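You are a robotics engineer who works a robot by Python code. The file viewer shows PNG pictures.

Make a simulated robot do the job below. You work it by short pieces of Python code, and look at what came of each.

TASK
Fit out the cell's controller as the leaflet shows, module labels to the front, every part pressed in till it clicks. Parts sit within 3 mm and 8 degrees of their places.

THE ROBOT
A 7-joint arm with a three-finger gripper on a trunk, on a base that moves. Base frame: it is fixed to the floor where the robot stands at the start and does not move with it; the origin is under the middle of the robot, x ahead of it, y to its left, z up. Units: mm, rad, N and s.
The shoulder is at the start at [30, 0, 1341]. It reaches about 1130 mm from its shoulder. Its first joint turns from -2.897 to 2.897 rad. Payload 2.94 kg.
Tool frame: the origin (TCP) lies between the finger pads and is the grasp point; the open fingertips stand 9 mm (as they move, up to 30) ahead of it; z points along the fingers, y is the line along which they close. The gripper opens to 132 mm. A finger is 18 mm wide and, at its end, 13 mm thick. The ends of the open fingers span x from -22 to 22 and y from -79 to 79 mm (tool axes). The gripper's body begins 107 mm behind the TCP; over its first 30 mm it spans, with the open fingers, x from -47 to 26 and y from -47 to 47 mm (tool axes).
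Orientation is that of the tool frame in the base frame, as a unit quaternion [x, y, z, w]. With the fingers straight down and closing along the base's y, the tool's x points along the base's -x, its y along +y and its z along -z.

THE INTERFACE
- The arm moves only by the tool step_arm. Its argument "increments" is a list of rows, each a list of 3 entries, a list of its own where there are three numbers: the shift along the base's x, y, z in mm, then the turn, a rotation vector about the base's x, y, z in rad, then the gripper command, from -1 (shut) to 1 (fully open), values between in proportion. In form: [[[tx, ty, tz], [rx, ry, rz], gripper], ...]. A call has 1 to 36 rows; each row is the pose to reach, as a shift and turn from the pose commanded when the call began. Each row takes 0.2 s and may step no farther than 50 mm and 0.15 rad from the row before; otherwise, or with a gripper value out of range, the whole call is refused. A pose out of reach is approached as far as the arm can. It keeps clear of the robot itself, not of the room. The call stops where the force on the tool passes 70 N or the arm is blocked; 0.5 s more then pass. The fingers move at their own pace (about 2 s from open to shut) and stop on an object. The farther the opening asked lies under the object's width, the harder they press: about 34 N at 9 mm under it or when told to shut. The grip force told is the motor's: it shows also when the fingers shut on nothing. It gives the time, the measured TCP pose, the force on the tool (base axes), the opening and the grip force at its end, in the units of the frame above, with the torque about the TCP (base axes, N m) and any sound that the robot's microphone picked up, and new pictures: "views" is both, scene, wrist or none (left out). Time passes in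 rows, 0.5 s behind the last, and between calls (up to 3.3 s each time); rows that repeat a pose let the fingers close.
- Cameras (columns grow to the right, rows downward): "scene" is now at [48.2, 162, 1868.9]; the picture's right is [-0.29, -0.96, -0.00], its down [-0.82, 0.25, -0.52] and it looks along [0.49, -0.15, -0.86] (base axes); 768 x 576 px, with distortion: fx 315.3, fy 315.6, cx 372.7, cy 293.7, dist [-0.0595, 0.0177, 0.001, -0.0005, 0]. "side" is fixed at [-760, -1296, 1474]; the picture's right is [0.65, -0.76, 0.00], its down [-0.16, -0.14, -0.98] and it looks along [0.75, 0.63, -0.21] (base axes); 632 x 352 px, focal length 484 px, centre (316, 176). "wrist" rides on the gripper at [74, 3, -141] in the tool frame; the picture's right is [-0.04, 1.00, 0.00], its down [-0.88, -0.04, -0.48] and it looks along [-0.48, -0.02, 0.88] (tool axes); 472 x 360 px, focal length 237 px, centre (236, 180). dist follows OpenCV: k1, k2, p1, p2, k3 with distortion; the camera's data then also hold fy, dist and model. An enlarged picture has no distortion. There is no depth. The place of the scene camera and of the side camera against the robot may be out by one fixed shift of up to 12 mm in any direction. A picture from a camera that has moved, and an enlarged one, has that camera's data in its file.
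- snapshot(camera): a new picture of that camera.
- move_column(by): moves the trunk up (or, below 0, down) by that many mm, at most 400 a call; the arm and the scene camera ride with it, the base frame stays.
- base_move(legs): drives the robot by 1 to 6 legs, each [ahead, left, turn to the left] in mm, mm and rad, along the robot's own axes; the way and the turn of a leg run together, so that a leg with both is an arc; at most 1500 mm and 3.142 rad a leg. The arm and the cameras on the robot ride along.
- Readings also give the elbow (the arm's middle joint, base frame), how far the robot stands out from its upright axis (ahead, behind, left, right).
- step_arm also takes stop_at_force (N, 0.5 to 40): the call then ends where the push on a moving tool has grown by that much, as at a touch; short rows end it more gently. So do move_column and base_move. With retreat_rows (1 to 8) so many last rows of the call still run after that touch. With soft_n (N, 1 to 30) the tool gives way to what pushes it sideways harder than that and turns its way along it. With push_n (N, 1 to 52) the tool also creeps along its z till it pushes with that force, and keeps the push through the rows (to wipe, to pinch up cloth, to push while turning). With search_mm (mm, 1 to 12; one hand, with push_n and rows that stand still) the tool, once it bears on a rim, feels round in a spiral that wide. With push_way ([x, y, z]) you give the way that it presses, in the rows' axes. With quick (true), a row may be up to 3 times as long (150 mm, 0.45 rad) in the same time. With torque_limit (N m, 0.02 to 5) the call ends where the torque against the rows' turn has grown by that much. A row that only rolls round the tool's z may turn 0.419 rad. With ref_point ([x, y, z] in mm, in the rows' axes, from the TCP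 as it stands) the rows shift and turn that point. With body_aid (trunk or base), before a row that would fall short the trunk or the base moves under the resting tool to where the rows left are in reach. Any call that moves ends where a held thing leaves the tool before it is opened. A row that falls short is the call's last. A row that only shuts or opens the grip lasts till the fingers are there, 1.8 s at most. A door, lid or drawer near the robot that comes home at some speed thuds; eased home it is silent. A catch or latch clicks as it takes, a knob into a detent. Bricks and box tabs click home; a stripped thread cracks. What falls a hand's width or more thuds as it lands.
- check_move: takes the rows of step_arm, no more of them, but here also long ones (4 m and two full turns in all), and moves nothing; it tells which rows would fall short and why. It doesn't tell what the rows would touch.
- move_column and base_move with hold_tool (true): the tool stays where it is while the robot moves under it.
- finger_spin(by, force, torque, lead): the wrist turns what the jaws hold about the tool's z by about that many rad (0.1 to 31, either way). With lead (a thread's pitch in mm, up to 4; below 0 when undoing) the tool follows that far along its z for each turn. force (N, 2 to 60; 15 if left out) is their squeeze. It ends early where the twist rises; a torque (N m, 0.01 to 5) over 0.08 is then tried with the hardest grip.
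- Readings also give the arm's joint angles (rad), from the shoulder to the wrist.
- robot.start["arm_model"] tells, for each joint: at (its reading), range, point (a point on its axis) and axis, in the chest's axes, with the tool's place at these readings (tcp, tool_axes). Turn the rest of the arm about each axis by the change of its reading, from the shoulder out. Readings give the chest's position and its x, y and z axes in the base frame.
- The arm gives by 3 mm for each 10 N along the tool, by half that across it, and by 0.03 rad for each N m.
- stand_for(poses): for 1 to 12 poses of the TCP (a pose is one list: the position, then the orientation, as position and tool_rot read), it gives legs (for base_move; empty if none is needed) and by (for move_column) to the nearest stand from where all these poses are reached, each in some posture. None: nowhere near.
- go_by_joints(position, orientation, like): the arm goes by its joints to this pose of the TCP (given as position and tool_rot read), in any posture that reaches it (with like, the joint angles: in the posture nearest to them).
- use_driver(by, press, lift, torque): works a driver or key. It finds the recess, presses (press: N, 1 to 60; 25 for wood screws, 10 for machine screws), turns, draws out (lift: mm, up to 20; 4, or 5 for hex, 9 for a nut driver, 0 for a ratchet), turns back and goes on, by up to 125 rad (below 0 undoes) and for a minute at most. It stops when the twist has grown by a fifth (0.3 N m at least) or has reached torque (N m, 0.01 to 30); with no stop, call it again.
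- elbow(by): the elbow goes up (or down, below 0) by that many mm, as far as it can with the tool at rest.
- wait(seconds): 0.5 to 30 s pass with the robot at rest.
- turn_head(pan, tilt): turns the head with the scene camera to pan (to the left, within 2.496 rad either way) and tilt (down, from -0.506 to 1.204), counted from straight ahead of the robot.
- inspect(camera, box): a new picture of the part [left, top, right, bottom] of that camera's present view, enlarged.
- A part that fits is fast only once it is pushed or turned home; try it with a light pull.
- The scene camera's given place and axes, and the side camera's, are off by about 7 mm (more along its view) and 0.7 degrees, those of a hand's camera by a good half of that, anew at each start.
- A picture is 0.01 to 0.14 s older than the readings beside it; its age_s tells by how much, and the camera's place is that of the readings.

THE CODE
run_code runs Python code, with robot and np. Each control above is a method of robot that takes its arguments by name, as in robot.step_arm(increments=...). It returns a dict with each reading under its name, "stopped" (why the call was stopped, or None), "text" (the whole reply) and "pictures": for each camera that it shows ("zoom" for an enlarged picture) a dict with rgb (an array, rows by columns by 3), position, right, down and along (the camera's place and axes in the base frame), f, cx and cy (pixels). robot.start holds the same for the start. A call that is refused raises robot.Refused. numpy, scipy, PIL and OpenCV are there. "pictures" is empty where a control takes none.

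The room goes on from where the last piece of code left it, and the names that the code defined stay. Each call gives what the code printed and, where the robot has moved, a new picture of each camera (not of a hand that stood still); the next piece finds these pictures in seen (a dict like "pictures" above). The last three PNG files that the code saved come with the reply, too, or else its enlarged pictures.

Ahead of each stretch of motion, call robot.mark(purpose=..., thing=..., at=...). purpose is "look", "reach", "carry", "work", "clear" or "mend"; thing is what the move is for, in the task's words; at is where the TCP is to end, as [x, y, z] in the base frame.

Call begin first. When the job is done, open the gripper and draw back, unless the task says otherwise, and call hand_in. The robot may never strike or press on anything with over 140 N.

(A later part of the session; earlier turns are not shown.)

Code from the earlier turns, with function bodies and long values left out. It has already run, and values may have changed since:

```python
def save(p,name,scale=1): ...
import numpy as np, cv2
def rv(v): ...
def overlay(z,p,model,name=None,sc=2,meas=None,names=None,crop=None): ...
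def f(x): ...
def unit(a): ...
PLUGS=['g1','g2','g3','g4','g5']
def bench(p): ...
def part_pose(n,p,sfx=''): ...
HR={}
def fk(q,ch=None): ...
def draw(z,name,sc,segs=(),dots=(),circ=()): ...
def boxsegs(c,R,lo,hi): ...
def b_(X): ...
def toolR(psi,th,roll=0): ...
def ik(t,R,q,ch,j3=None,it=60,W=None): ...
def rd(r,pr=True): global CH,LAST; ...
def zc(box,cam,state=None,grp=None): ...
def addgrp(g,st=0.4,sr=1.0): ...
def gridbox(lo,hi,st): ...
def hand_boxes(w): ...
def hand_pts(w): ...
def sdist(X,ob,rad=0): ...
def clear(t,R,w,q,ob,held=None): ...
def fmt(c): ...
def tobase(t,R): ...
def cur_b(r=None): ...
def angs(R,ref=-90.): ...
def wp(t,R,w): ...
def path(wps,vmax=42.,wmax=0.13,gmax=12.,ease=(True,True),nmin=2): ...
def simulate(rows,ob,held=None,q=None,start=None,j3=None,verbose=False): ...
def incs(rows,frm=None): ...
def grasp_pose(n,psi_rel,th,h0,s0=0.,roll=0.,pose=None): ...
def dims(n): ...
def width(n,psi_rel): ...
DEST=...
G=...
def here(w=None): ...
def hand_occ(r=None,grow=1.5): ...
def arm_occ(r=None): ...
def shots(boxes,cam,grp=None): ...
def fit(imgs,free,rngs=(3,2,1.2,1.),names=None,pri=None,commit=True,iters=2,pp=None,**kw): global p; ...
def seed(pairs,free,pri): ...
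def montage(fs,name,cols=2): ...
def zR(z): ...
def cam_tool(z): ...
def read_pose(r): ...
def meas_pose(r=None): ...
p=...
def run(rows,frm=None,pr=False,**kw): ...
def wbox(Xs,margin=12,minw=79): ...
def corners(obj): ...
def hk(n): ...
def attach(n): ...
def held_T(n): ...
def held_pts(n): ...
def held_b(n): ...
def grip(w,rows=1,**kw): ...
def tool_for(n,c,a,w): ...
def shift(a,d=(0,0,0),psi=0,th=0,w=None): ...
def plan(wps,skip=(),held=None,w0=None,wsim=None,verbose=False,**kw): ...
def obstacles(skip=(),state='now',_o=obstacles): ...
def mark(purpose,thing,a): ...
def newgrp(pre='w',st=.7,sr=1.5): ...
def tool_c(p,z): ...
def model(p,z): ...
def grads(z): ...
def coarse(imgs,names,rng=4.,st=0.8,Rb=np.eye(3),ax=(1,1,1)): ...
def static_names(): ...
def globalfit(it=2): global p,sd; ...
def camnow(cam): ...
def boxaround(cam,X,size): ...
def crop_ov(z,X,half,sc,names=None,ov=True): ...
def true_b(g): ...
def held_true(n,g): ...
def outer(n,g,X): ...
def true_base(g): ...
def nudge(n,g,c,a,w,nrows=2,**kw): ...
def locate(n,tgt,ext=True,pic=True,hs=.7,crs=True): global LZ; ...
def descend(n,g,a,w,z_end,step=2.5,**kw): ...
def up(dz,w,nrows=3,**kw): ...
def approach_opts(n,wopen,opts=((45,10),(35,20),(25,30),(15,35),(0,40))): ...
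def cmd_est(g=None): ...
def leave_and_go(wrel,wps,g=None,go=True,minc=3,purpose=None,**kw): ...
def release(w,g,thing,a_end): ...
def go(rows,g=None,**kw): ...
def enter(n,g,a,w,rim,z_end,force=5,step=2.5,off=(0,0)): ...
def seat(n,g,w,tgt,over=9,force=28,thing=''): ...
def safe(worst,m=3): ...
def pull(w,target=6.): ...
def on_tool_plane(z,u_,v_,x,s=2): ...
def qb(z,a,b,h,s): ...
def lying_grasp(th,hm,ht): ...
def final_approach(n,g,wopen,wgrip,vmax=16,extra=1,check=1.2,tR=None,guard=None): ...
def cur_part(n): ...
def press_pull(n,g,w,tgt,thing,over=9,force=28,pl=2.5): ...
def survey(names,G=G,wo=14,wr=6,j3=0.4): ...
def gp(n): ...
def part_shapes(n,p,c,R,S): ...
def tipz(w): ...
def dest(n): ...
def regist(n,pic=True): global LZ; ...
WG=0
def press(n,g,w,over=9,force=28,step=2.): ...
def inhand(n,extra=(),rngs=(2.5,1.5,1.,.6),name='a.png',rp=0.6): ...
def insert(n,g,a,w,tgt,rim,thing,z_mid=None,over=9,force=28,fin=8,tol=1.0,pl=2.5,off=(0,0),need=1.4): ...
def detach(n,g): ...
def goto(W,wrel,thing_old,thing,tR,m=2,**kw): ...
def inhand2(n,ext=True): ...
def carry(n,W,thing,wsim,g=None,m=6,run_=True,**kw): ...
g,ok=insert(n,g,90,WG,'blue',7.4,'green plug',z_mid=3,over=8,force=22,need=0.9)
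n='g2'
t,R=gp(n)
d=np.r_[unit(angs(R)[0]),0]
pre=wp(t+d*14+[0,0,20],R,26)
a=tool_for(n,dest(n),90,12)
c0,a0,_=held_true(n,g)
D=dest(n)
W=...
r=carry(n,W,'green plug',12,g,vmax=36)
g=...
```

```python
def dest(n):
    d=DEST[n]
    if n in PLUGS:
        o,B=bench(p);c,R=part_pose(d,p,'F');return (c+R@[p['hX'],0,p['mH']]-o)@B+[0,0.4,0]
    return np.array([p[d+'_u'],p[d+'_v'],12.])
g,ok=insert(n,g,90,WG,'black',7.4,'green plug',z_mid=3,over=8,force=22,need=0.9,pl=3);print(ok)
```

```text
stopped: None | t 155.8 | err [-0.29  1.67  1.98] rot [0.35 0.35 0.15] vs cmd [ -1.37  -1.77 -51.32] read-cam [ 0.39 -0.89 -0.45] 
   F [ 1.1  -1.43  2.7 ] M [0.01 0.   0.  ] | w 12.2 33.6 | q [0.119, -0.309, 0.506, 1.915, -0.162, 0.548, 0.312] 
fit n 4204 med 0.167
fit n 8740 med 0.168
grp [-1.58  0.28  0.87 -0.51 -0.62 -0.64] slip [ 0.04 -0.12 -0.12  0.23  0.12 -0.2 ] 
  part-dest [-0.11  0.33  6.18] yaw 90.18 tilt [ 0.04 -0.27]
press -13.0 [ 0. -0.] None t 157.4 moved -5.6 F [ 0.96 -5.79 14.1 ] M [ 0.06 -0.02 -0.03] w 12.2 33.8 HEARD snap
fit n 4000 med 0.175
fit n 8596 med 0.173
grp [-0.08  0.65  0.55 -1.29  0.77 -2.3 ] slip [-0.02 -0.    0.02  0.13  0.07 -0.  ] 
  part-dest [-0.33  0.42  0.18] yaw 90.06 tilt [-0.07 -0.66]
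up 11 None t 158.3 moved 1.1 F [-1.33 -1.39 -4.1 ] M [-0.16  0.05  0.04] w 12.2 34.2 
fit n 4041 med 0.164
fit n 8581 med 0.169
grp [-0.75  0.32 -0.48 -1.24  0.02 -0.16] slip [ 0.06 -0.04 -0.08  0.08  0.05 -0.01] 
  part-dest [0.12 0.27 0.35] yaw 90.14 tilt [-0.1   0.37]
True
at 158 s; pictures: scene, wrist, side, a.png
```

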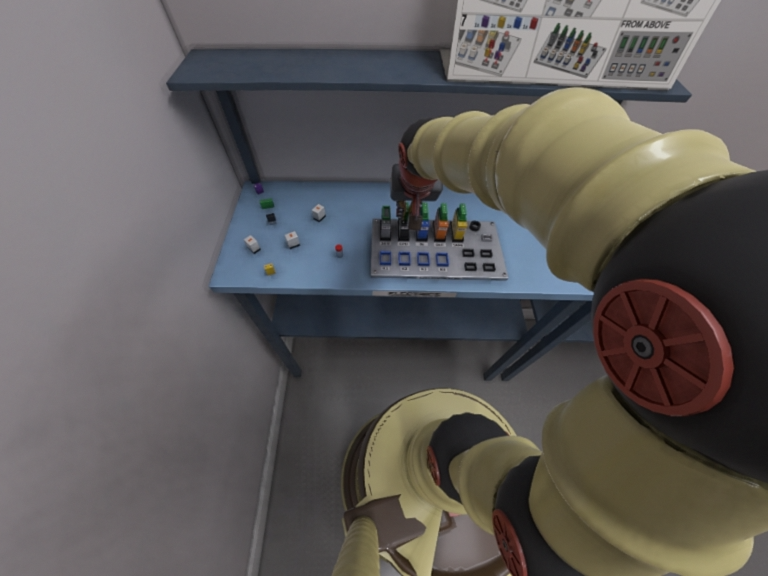

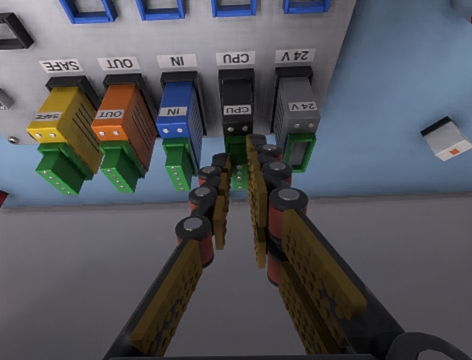

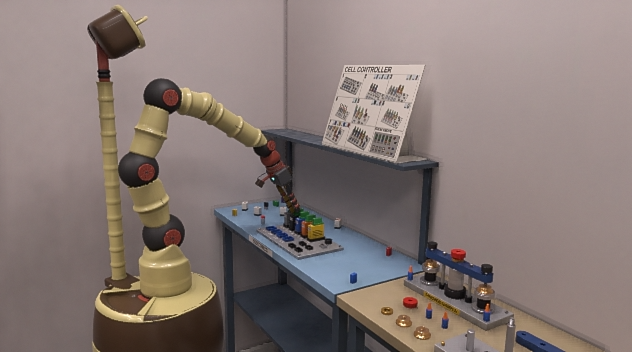

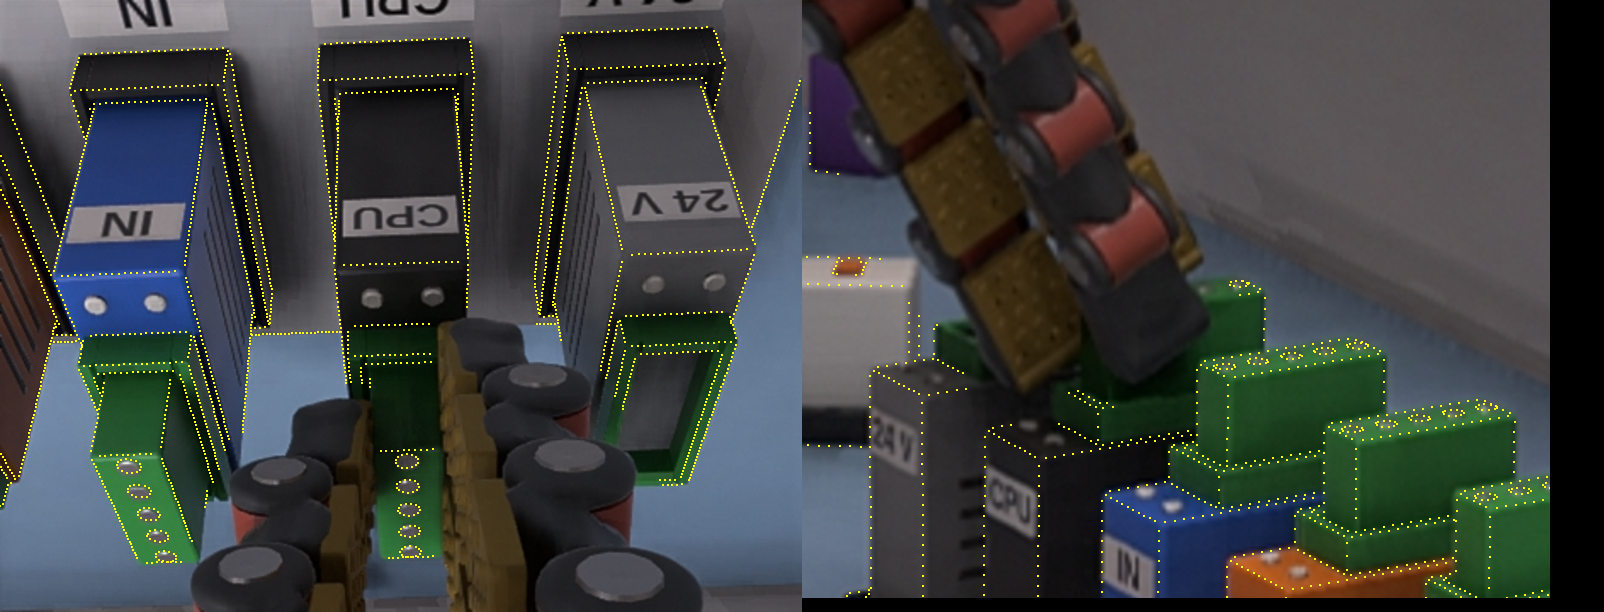

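```python
detach(n,g)
n='g1';G[n]=(-90,20,13.5,-1.5,90);survey([n])
t,R=gp(n);d=np.r_[unit(angs(R)[0]),0];pre=wp(t+d*8+[0,0,21],R,46)
a0=here(22)
W=[shift(a0,[0,-4,28]),np.r_[-210,55,126,-86,25,0,30],np.r_[-430,105,100,-78,21,0,46],pre]
r=goto(W,22,'green plug','green plug',(t,R),vmax=42)
g=regist(n)
zs=final_approach(n,g,46,WG,vmax=12)
g=inhand2(n)
```

```text
g1 (-90, 20, 13.5, -1.5, 90) pick -77 [-0.37  0.43  0.4   1.18 -0.2   0.83  0.57]  tip 6.3 tip:6(table) fing:27(table) wrist:30(shelf) arm:50(shelf)
g1 (-90, 20, 13.5, -1.5, 90) put  0 [ 0.28  0.05  0.4   1.58  0.39  1.12 -1.71]  tip 2.1 tip:2(grey_h) fing:13(g2) body:48(shelf) wrist:15(shelf) arm:52(shelf)
13 rows tip:4(black_h@0) fing:14(g2@0) body:49(shelf@9) wrist:30(shelf@12) arm:56(shelf@12) | q end [-0.37  0.41  0.37  1.2  -0.2   0.85  0.56] max dq 0.1 minJ6 0.57
mid tip:17(g2@0) fing:29(g2@0) body:49(shelf@7) wrist:33(shelf@9) arm:60(shelf@9)
grip None 160.2 w 22.0 0.0 F [-0.57 -0.5   0.2 ] M [-0.03 -0.01  0.  ] 
stopped: None | t 163.4 | err [-2.31  0.45 -1.75] rot [ 0.42  0.   -0.21] vs cmd [ -2.63  -1.54 -67.4 ] read-cam [0.57 0.22 0.73] 
   F [ 0.    0.32 -1.2 ] M [-0.01  0.02 -0.05] | w 45.5 0.0 | q [-0.38, 0.391, 0.377, 1.215, -0.213, 0.845, 0.583] 
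fit n 168 med 0.052
fit n 1025 med 0.084
grp [-0.59 -0.11  0.97 -0.56  0.04 -0.08] part moved [-0.08 -0.06 -0.  ]
final 4 tip:5(g1@1) fing:12(g1@3) wrist:30(shelf@2) arm:50(shelf@3)
stopped: None | t 165.9 | err [0.61 1.03 0.63] rot [ 0.17 -0.3   0.16] vs cmd [ -1.66  -1.02 -65.8 ] read-cam [-0.12 -0.08 -0.14] 
   F [-0.35  0.1  -0.6 ] M [-0.01  0.01 -0.01] | w 33.8 33.5 | q [-0.372, 0.421, 0.384, 1.203, -0.213, 0.826, 0.574] {'mean force': [0.3, -0.16, -0.37]}
fit n 131 med 0.055
in hand [ 6.78  0.02 42.92  0.05  0.11 -0.14] change [-0.48 -0.17  1.12  0.05  0.11 -0.14] sd [0.38 0.18 0.85 0.5  0.51 0.4 ] 
   bench (array([-457.27,  140.51,    0.71]), np.float64(13.366843492659472), array([-0.12,  0.08]))
fit n 220 med 0.112
fit n 742 med 0.104
grp [-0.79  1.05 -0.14 -0.42  0.26 -0.84] in hand [ 6.45  0.05 43.62] was [ 6.78  0.02 42.92] moved on bench [ 0.26 -0.2   0.36]
at 166 s; pictures: scene, wrist, side, a.png
```

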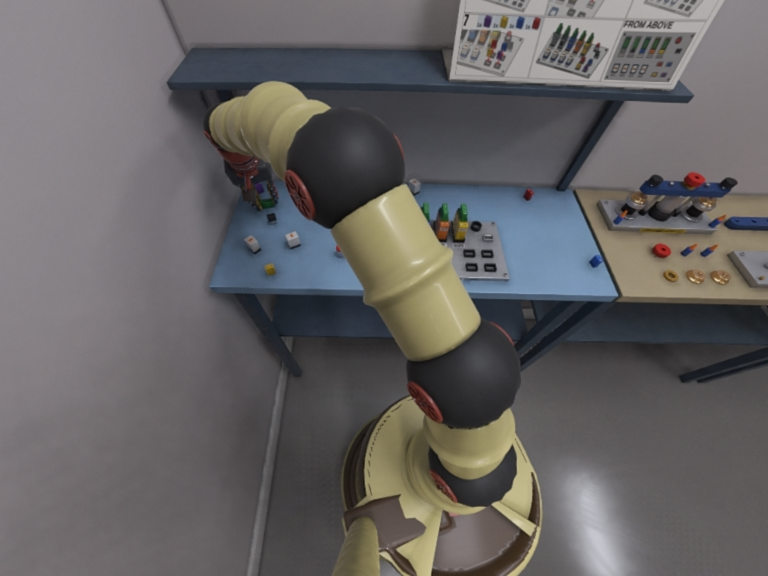

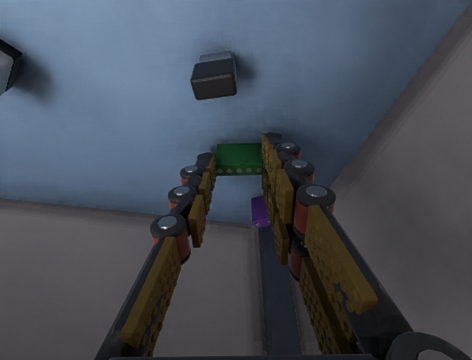

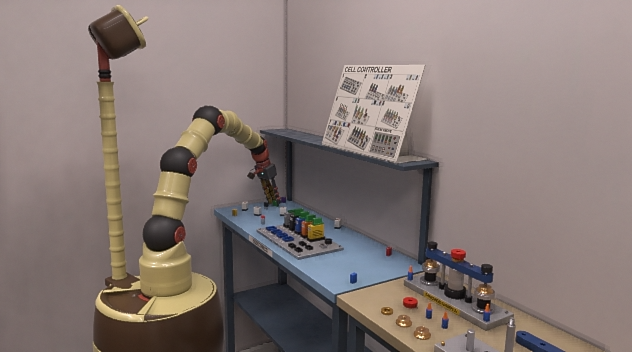

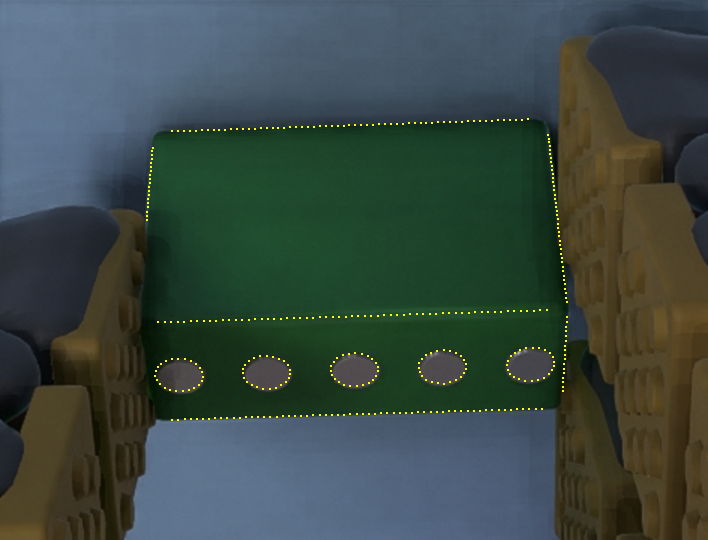

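```python
c0,a0,_=held_true(n,g);D=dest(n)
W=[tool_for(n,c0+[3,-8,26],a0,WG),tool_for(n,[-390,85,72],28,WG),tool_for(n,[-220,45,100],70,WG),tool_for(n,D+[-16,-3,26],88,WG),tool_for(n,D+[-0.5,0,13],90,WG)]
r=carry(n,W,'green plug',34,g,vmax=38)
if not r['stopped']: g=locate(n,'grey',hs=.4)
```

```text
15 rows tip:10(table@0) fing:21(g2@14) body:25(shelf@12) wrist:22(leaflet@14) arm:50(shelf@0) held:4(table@0) | q end [ 0.28  0.01  0.45  1.55  0.39  1.14 -1.7 ] max dq 0.23 minJ6 0.79
mid tip:26(grey_h@10) fing:45(usb@0) body:25(shelf@10) wrist:31(shelf@10) held:21(grey_h@10)
stopped: None | t 169.8 | err [-0.47 -0.16  2.54] rot [-0.32  0.    0.08] vs cmd [ -2.74  -2.24 -63.43] read-cam [ 1.25  0.86 -2.4 ] 
   F [ 0.03 -0.73 -0.3 ] M [-0.02  0.05 -0.02] | w 33.8 33.0 | q [0.271, 0.005, 0.445, 1.545, 0.386, 1.152, -1.682] 
fit n 2193 med 0.165
fit n 6935 med 0.177
grp [-0.68 -0.29 -1.11  0.11 -0.67 -1.78] slip [ 0.43 -0.07 -0.1   0.21  0.35 -0.13] 
  part-dest [-0.1  -0.58 14.43] yaw 90.03 tilt [-0.33  0.04]
at 170 s; pictures: scene, wrist, side, a.png
```

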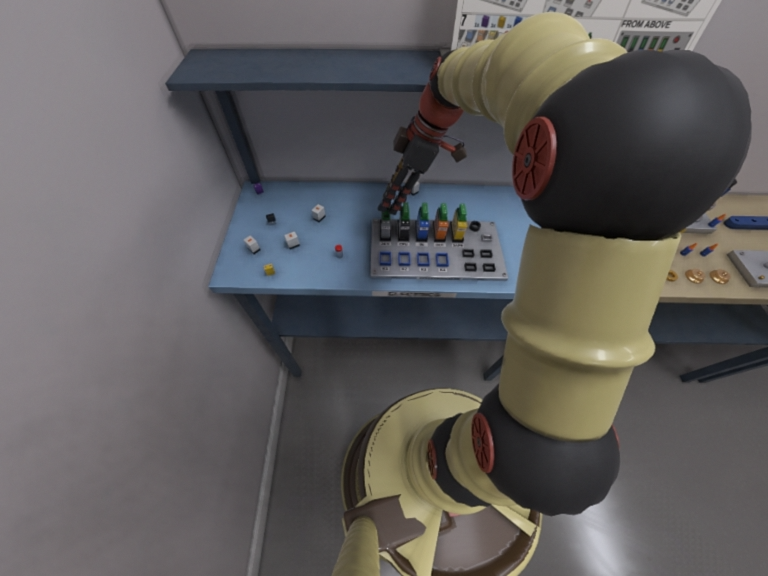

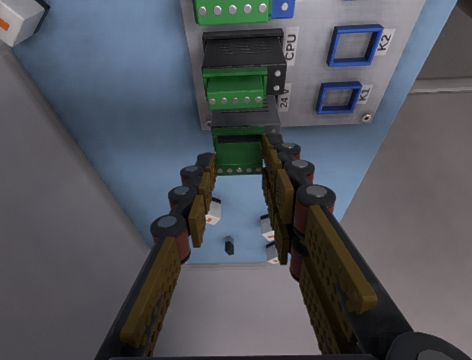

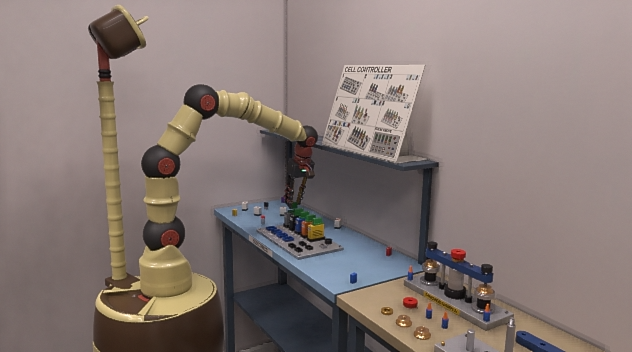

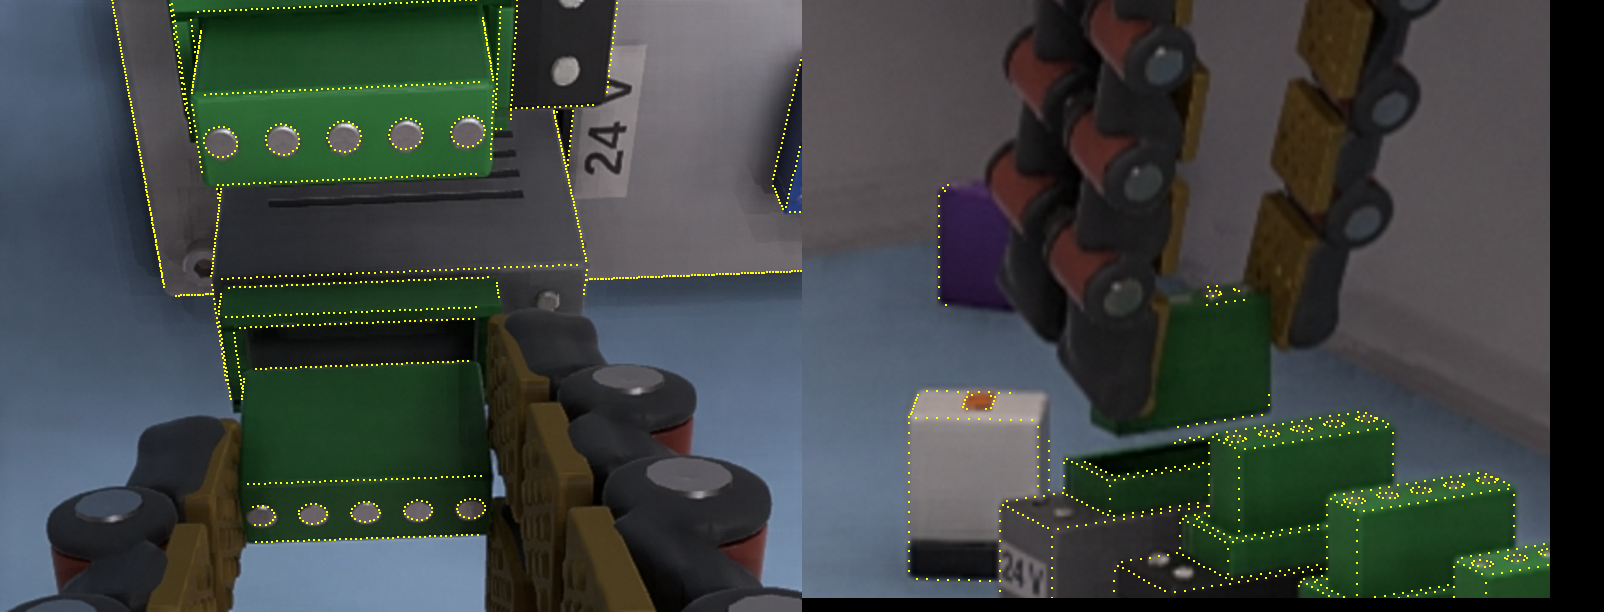

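```python
g,ok=insert(n,g,90,WG,'grey',7.4,'green plug',z_mid=3,over=8,force=22,need=0.9,pl=3);print(ok)
if ok:
    detach(n,g)
    for o_ in[(0,-18,17,0,0),(0,-20,17,0,0),(0,-22,17.5,0,0),(-90,9,15,0,0)]: survey(['usb'],{**G,'usb':o_})
    G['usb']=(0,-20,17,0,0)
    for o_ in[(-90,6,19,0,0),(-90,7,20,0,0)]: survey(['lamp'],{**G,'lamp':o_})
```

```text
stopped: None | t 171.3 | err [ 1.18 -0.03  1.61] rot [0.02 0.07 0.08] vs cmd [ -1.1   -2.56 -62.89] read-cam [ 1.01  1.41 -0.27] 
   F [ 0.53 -0.98  6.7 ] M [-0.01  0.04  0.  ] | w 33.8 33.4 | q [0.276, 0.009, 0.457, 1.553, 0.398, 1.131, -1.702] 
fit n 2042 med 0.199
fit n 6916 med 0.187
grp [-1.12  0.57  0.28  0.83 -3.35 -1.27] slip [ 0.01 -0.02  0.08  0.2   0.3  -0.02] 
  part-dest [ 0.64 -0.64  5.07] yaw 89.96 tilt [-0.12 -0.38]
press -10.2 [-0.64  0.64] None t 172.6 moved -5.5 F [ 1.18 -3.93 15.7 ] M [-0.2   0.07  0.05] w 33.8 34.4 HEARD snap
fit n 2024 med 0.202
fit n 6952 med 0.182
grp [-0.94  1.72  0.18  1.75 -1.4  -1.8 ] slip [0.01 0.02 0.06 0.01 0.18 0.04] 
  part-dest [ 0.43 -0.6   0.17] yaw 89.96 tilt [-0.22 -0.36]
up 11 None t 173.4 moved 0.1 F [ 0.79 -1.11 -4.1 ] M [-0.04 -0.16  0.03] w 33.8 33.7 
fit n 2017 med 0.189
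fit n 6970 med 0.181
grp [-1.64  0.95  0.88  1.34 -3.23 -0.69] slip [ 0.02 -0.01  0.04  0.02  0.17  0.02] 
  part-dest [ 0.33 -0.59 -0.04] yaw 89.9 tilt [-0.81  0.02]
True
usb (0, -18, 17, 0, 0) pick 20 [-0.45  0.57  0.4   0.91 -0.29  1.4  -1.08]  tip 9.4 tip:9(table) fing:30(table) body:26(lwall) wrist:8(lwall) arm:33(lwall)
usb (0, -18, 17, 0, 0) put  0 [ 0.41  0.06  0.4   1.72 -0.38  0.97 -1.44]  tip 4.1 tip:4(us) fing:21(ls) body:55(g5) wrist:36(shelf)
usb (0, -20, 17, 0, 0) pick 20 [-0.46  0.59  0.4   0.89 -0.32  1.42 -1.06]  tip 8.6 tip:9(table) fing:29(table) body:20(lwall) wrist:-1(lwall) arm:24(lwall)
usb (0, -20, 17, 0, 0) put  0 [ 0.39  0.06  0.4   1.73 -0.42  0.97 -1.4 ]  tip 3.6 tip:4(us) fing:20(ls) body:53(g5) wrist:37(shelf)
usb (0, -22, 17.5, 0, 0) pick 20 [-0.48  0.6   0.4   0.87 -0.35  1.45 -1.05]  tip 8.4 tip:8(table) fing:28(table) body:14(lwall) wrist:-10(lwall) arm:16(lwall)
usb (0, -22, 17.5, 0, 0) put  0 [ 0.37  0.06  0.4   1.73 -0.46  0.98 -1.35]  tip 3.5 tip:3(us) fing:20(ls) body:50(g4) wrist:38(shelf)
usb (-90, 9, 15, 0, 0) pick -70 [-0.35  0.37  0.4   1.24 -0.06  0.98  0.36]  tip 11.2 tip:11(table) fing:33(table) wrist:31(shelf) arm:56(shelf)
usb (-90, 9, 15, 0, 0) put  -90 [ 0.61 -0.01  0.4   1.79  0.07  0.81 -0.33]  tip 4.8 tip:5(us) fing:27(us)
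lamp (-90, 6, 19, 0, 0) pick -90 [-0.19 -0.    0.4   1.79 -0.06  0.86  0.55]  tip 16.2 tip:16(table) fing:38(table)
lamp (-90, 6, 19, 0, 0) put  -90 [ 0.53  0.07  0.4   1.65  0.03  0.91 -0.23]  tip 3.7 tip:4(ls) fing:12(yellow) wrist:28(shelf) arm:59(shelf)
lamp (-90, 7, 20, 0, 0) pick -90 [-0.2  -0.01  0.4   1.8  -0.08  0.84  0.56]  tip 16.8 tip:17(table) fing:38(table)
lamp (-90, 7, 20, 0, 0) put  -90 [ 0.53  0.06  0.4   1.67  0.04  0.89 -0.24]  tip 4.5 tip:4(ls) fing:12(yellow) wrist:33(shelf)
at 173 s; pictures: scene, wrist, side, a.png
```

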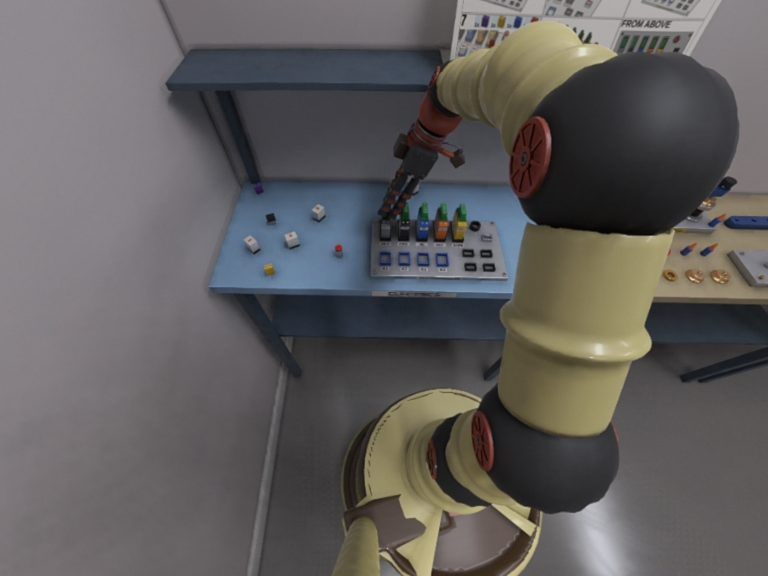

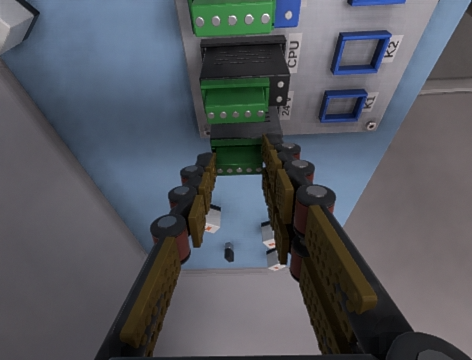

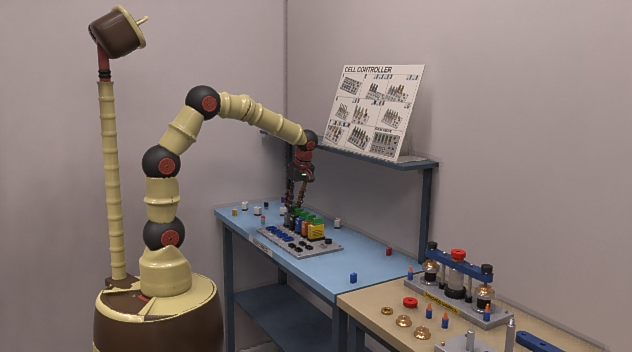

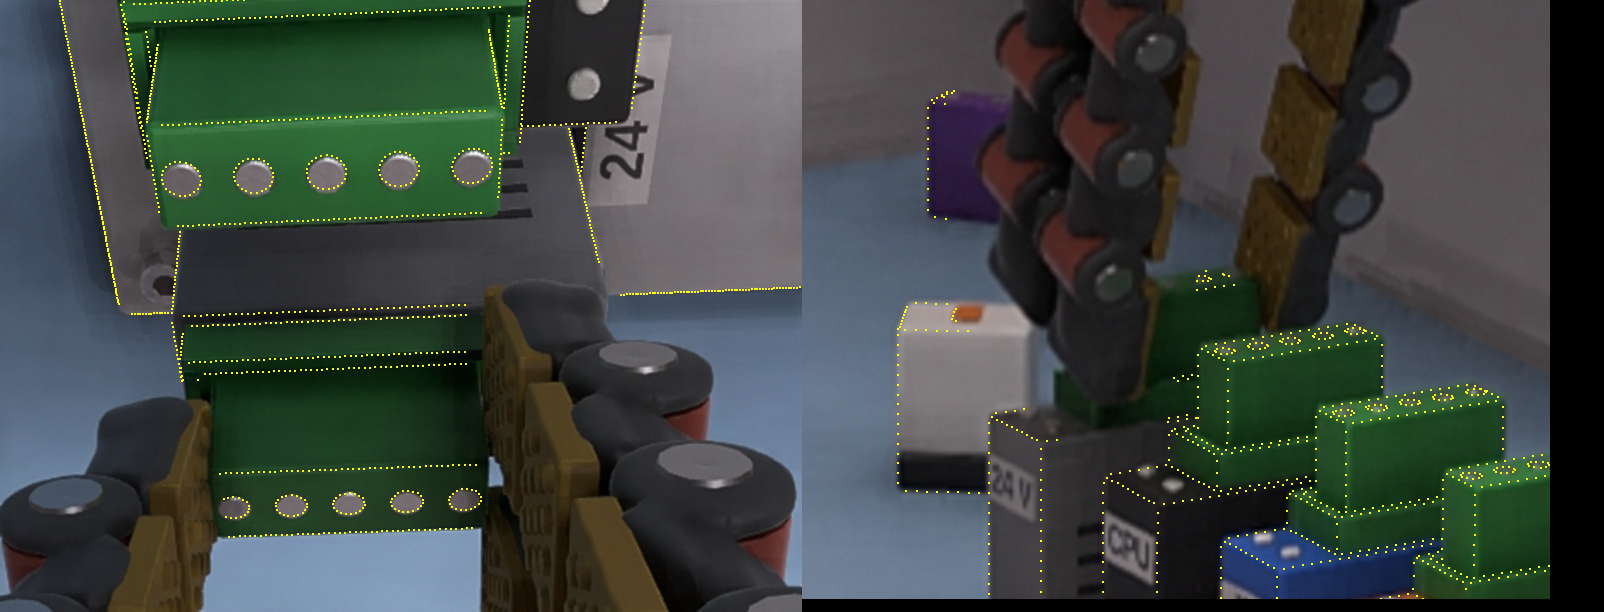

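```python
n='usb';G[n]=(0,-12,16.5,0,0,3.5);survey([n])
t,R=gp(n);pre=wp(t+[0,-2,24],R,26);print(pre)
a0=here(44)
W=[shift(a0,[0,-3,28]),np.r_[-260,35,130,8,8,1,36],np.r_[-415,66,104,19,-10,3.5,26],pre]
r=goto(W,44,'green plug','black connector',(t,R),vmax=42)
g=regist(n)
```

```text
usb (0, -12, 16.5, 0, 0, 3.5) pick 20 [-0.42  0.49  0.4   1.04 -0.23  1.25 -1.1 ]  tip 9.5 tip:10(table) fing:30(table) body:47(lwall) wrist:26(shelf) arm:50(shelf)
usb (0, -12, 16.5, 0, 0, 3.5) put  0 [ 0.46  0.05  0.4   1.7  -0.25  0.97 -1.58]  tip 5.0 tip:5(us) fing:22(ls) wrist:35(shelf)
[-437.44   72.13   69.85   19.75  -12.      3.5    26.  ]
12 rows tip:4(g1@0) fing:14(g1@0) body:23(shelf@1) cam:32(shelf@8) wrist:15(shelf@0) arm:52(shelf@11) | q end [-0.43  0.5   0.32  1.07 -0.23  1.28 -1.11] max dq 0.1 minJ6 1.14
mid tip:15(usb@8) fing:32(g1@0) body:26(shelf@0) cam:32(shelf@6) wrist:26(shelf@8) arm:52(shelf@8)
grip None 174.6 w 44.3 0.1 F [-0.25 -0.19 -0.1 ] M [ 0.02  0.01 -0.05] 
stopped: None | t 177.5 | err [-4.57  0.55 -0.36] rot [ 0.1   0.06 -0.07] vs cmd [ -5.42  -1.25 -75.12] read-cam [ 1.64 -1.75 -0.97] 
   F [0.57 0.19 0.3 ] M [ 0.02 -0.02 -0.02] | w 25.4 0.1 | q [-0.433, 0.499, 0.316, 1.079, -0.227, 1.274, -1.101] 
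fit n 52 med 0.271
fit n 837 med 0.099
grp [-1.87 -0.18 -0.58 -0.31 -0.32 -1.35] part moved [-0.09  0.28 -0.41]
at 177 s; pictures: scene, wrist, side, a.png
```

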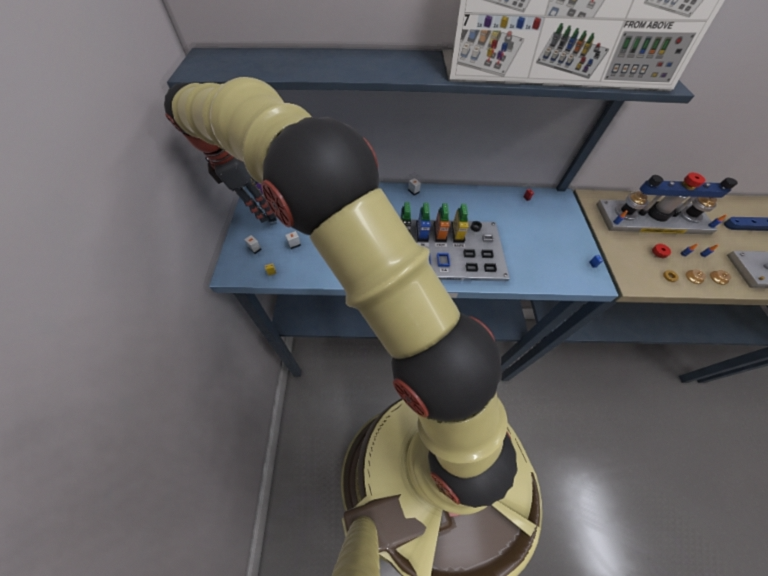

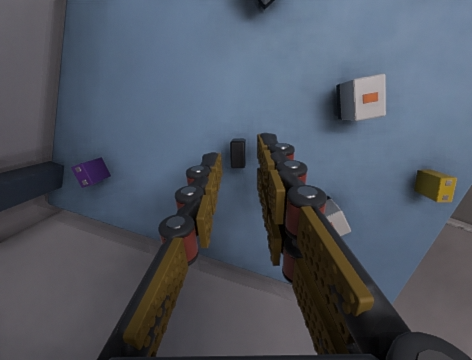

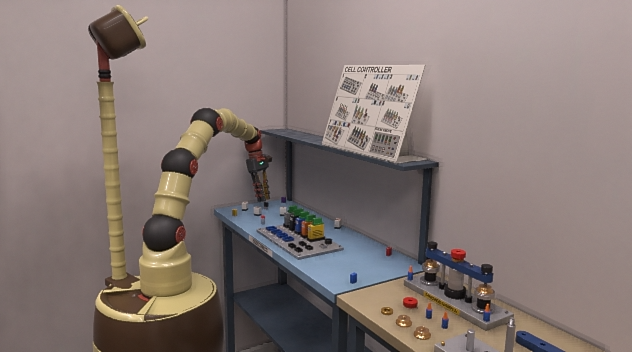

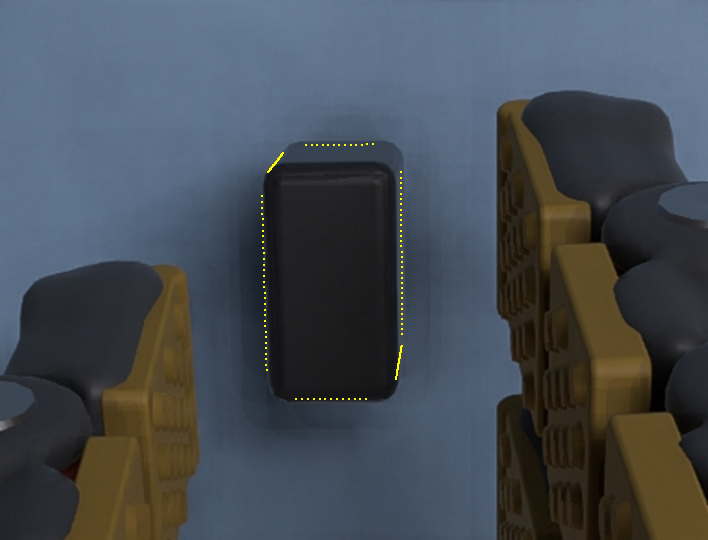

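```python
zs=final_approach(n,g,26,WG,vmax=12)
# the pads square the part to the tool's y
ch,Rh=held_T(n);y=Rh[:,1];ty=np.array([0,np.sign(y[1]),0.]);ax=np.cross(y,ty);HR[n]=rv(ax/np.linalg.norm(ax)*np.arcsin(np.linalg.norm(ax)))@Rh
top=ch+Rh@[0,0,22];top[1]=0;p.update(zip(hk(n),np.r_[top-HR[n]@[0,0,22],0,0,0]))
g,gks=newgrp();zs=shots([wbox(corners(n)),[0,0,260,198],[212,0,472,198],[0,150,260,348],[212,150,472,348]],'wrist',g)
for z in zs: z['tg']=g
for s in zs[0]['occ']: s['grow']=0.
d=coarse(zs[1:],static_names(),rng=3.2)
for i in range(3): p[f'{g}_t{i}']-=d[i]
pri={k:(0,1.5) for k in gks};fit(zs[1:],gks,rngs=(1.5,1.),names=static_names(),pri=pri)
EX,ks=outer(n,g,corners(n).mean(0))
old=np.array([p[k] for k in hk(n)])
def ontable(q):
    t,R=tool_c(q,{'tool':meas_pose(),'tg':g});return np.array([((t+R@[q[k] for k in hk(n)[:3]])[2]-q['H']-0.3)/0.3])
fit(zs+EX,gks+ks+hk(n),rngs=(1.5,1.,.7),names=static_names()+[n],pri={**pri,**{k:(p[k],.5 if '_hr' in k else 1.5) for k in hk(n)}},extra=ontable)
print(old,np.array([p[k] for k in hk(n)]),held_true(n,g))
montage([overlay(zs[0],p,model,None,1.7),crop_ov(EX[1],corners(n).mean(0),70,5)],'a.png')
```

```text
final 4 tip:6(usb@1) fing:8(usb@3) body:44(lwall@0) wrist:25(shelf@1) arm:49(shelf@3)
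stopped: None | t 179.8 | err [ 2.47  0.6  -0.37] rot [-0.09 -0.09  0.34] vs cmd [ -2.16  -2.25 -76.08] read-cam [-0.99  1.08  0.13] 
   F [ 0.19 -0.25  0.2 ] M [ 0.03  0.01 -0.03] | w 11.9 34.1 | q [-0.424, 0.506, 0.335, 1.094, -0.23, 1.234, -1.101] {'mean force': [-0.09, 0.36, -0.21]}
fit n 22 med 0.163
in hand [-7.77 -1.19 45.58  0.   -0.23  0.04] change [ 0.35  1.49  0.57  0.   -0.23  0.04] sd [0.72 0.37 1.58 0.59 0.55 0.59] 
   bench (array([-434.61,   79.34,   -0.57]), np.float64(19.314124747392203), array([0.22, 0.07]))
fit n 549 med 0.077
fit n 3388 med 0.196
[-7.77 -0.   45.62  0.    0.    0.  ] [-7.44  0.33 44.55  0.01 -0.41  0.01] (array([-435.16,   77.4 ,    0.16]), np.float64(20.38557283231506), array([ 1.72, -2.93]))
at 180 s; pictures: scene, wrist, side, a.png
```

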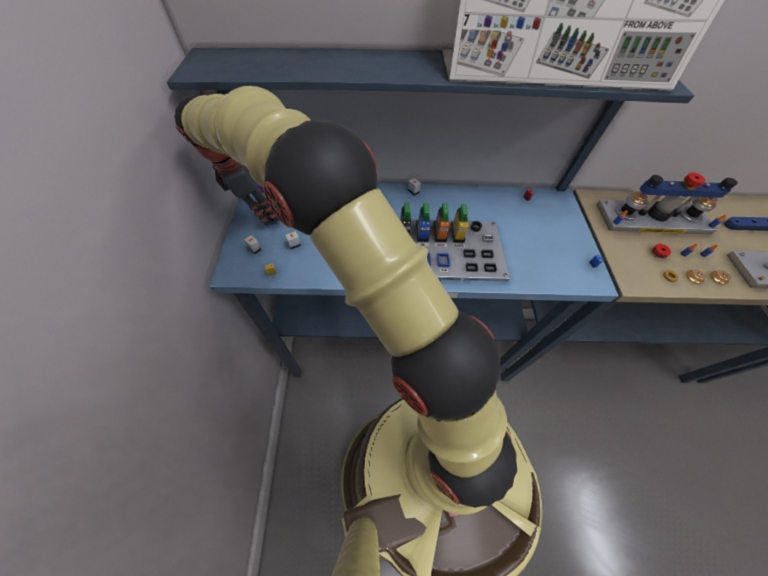

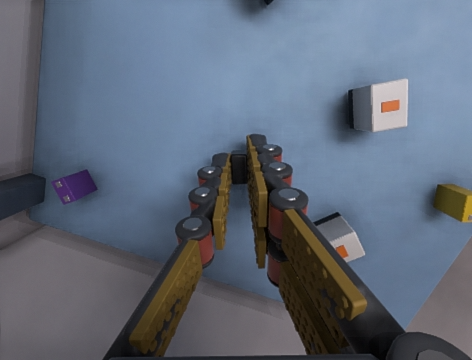

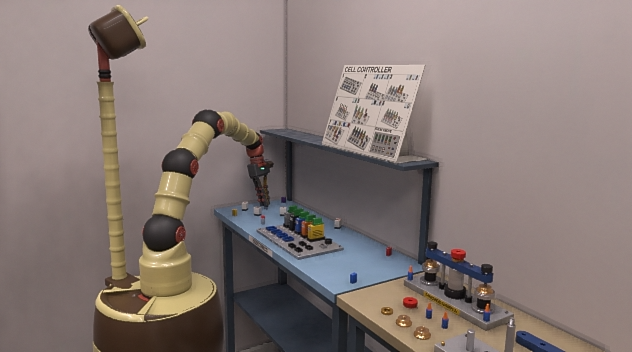

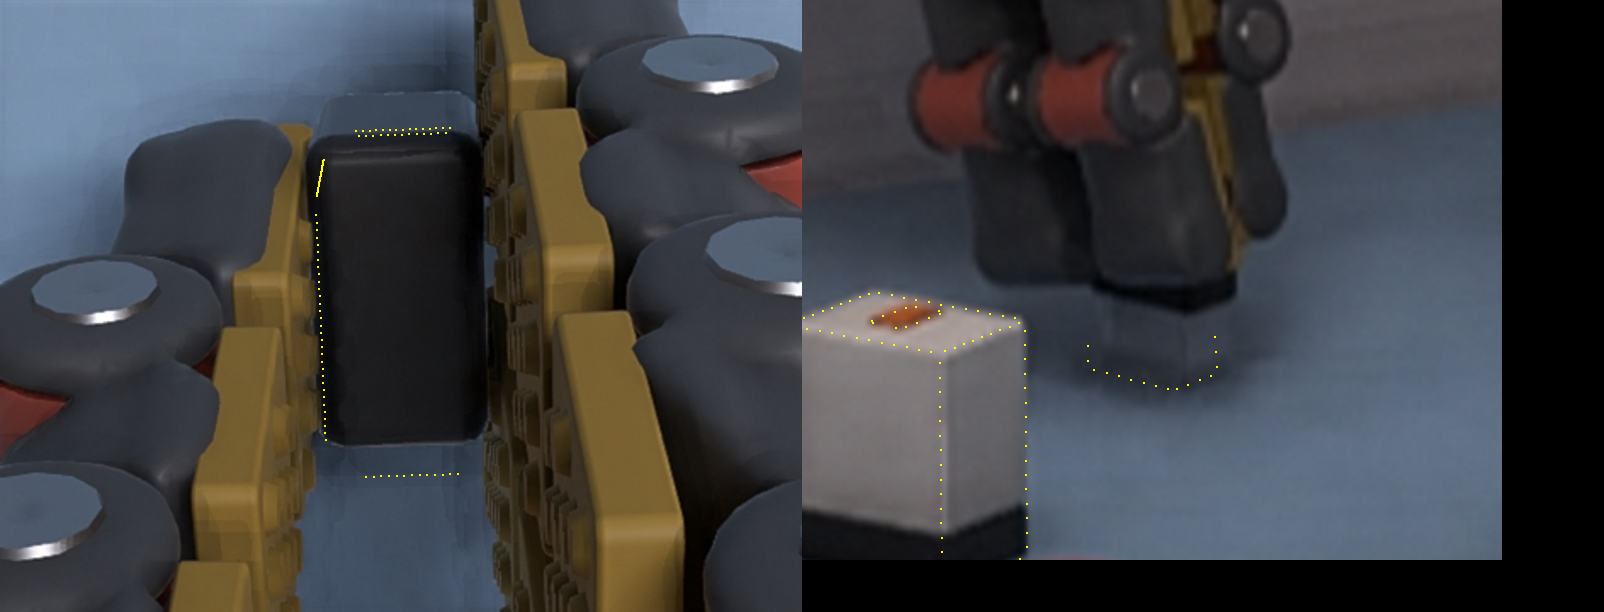

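```python
import inspect as _ins
n='usb'
t,R=true_base(g);c,Rp=part_pose(n,p,'')
print(R.T@(c-t), true_b(g)[0], angs(true_b(g)[1]))
p.update(zip(hk(n),np.r_[R.T@(c-t),0,0,0]))
print(held_true(n,g))
zz=shots([wbox(corners(n))],'wrist',g)
for z in zz: z['tg']=g
im=overlay(zz[0],p,model,None,1.7)
im0=overlay(zz[0],p,model,None,1.7,names=[])
montage([im,im0],'a.png')
```

```text
[-4.54  0.54 45.33] [-436.28   74.53   45.23] (np.float64(19.64815057930923), np.float64(-12.065485097786857), np.float64(3.410950560264865))
(array([-432.28,   78.25,   -0.  ]), np.float64(20.372929840837177), array([ 1.34, -3.06]))
at 180 s; pictures: a.png
```

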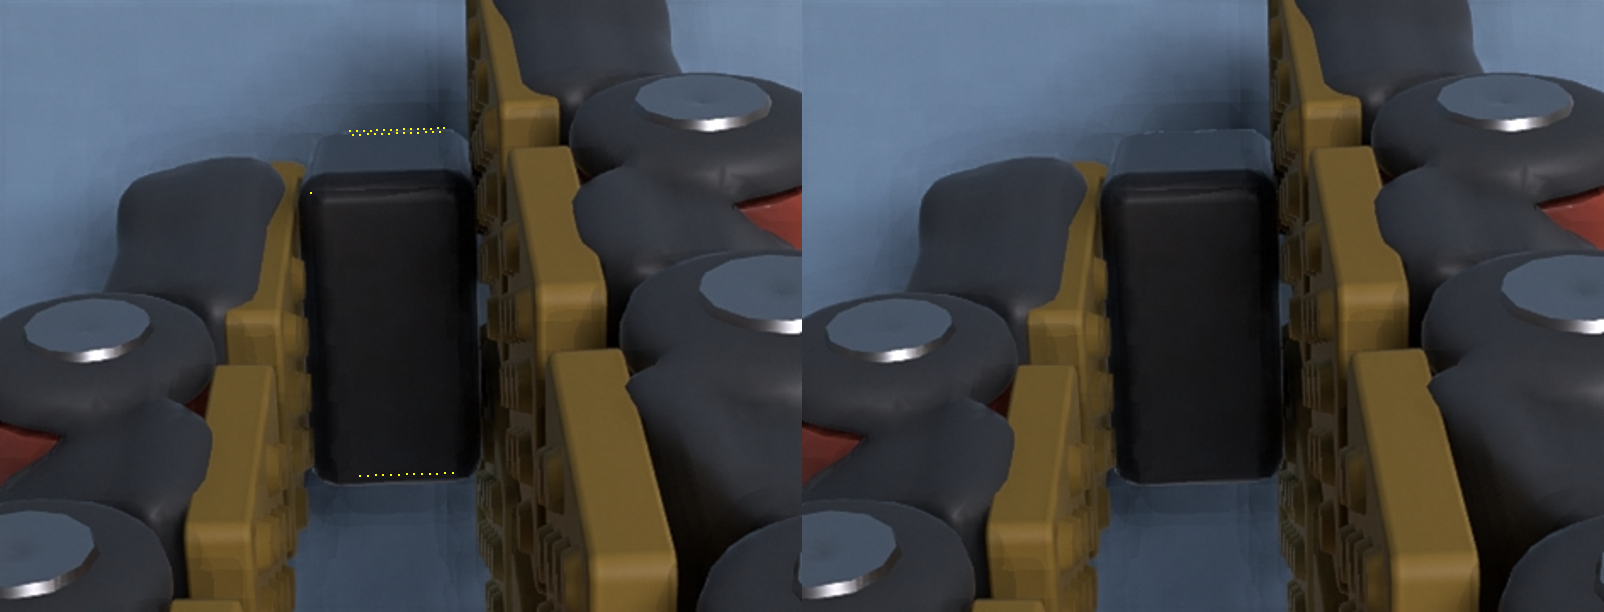

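```python
p['usb_hy']=0.
X=corners(n).mean(0)
ex,ks_=outer(n,g,X)
for s in zz[0]['occ']: s['grow']=0.
pri={k:(p[k],.6) for k in hk(n)};pri['usb_hy']=(0,.1);pri['usb_hrx']=(0,.1);pri['usb_hrz']=(0,.1)
q,sd=fit(zz,hk(n),rngs=(.8,.6),names=[n],pri=pri,extra=ontable)
print([round(p[k],2) for k in hk(n)],held_true(n,g))
montage([overlay(zz[0],p,model,None,1.7),crop_ov(ex[1],X,110,3.4)],'a.png')
save if False else None
im=crop_ov(ex[0],X,110,3.4); montage([im,crop_ov(ex[0],X,110,3.4,ov=False)],'b.png')
```

```text
fit n 16 med 0.181
[np.float64(-4.55), np.float64(-0.02), np.float64(45.06), np.float64(-0.01), np.float64(0.25), np.float64(-0.01)] (array([-432.53,   78.74,    0.29]), np.float64(20.361996142331147), array([ 1.1 , -3.14]))
at 180 s; pictures: a.png, b.png
```

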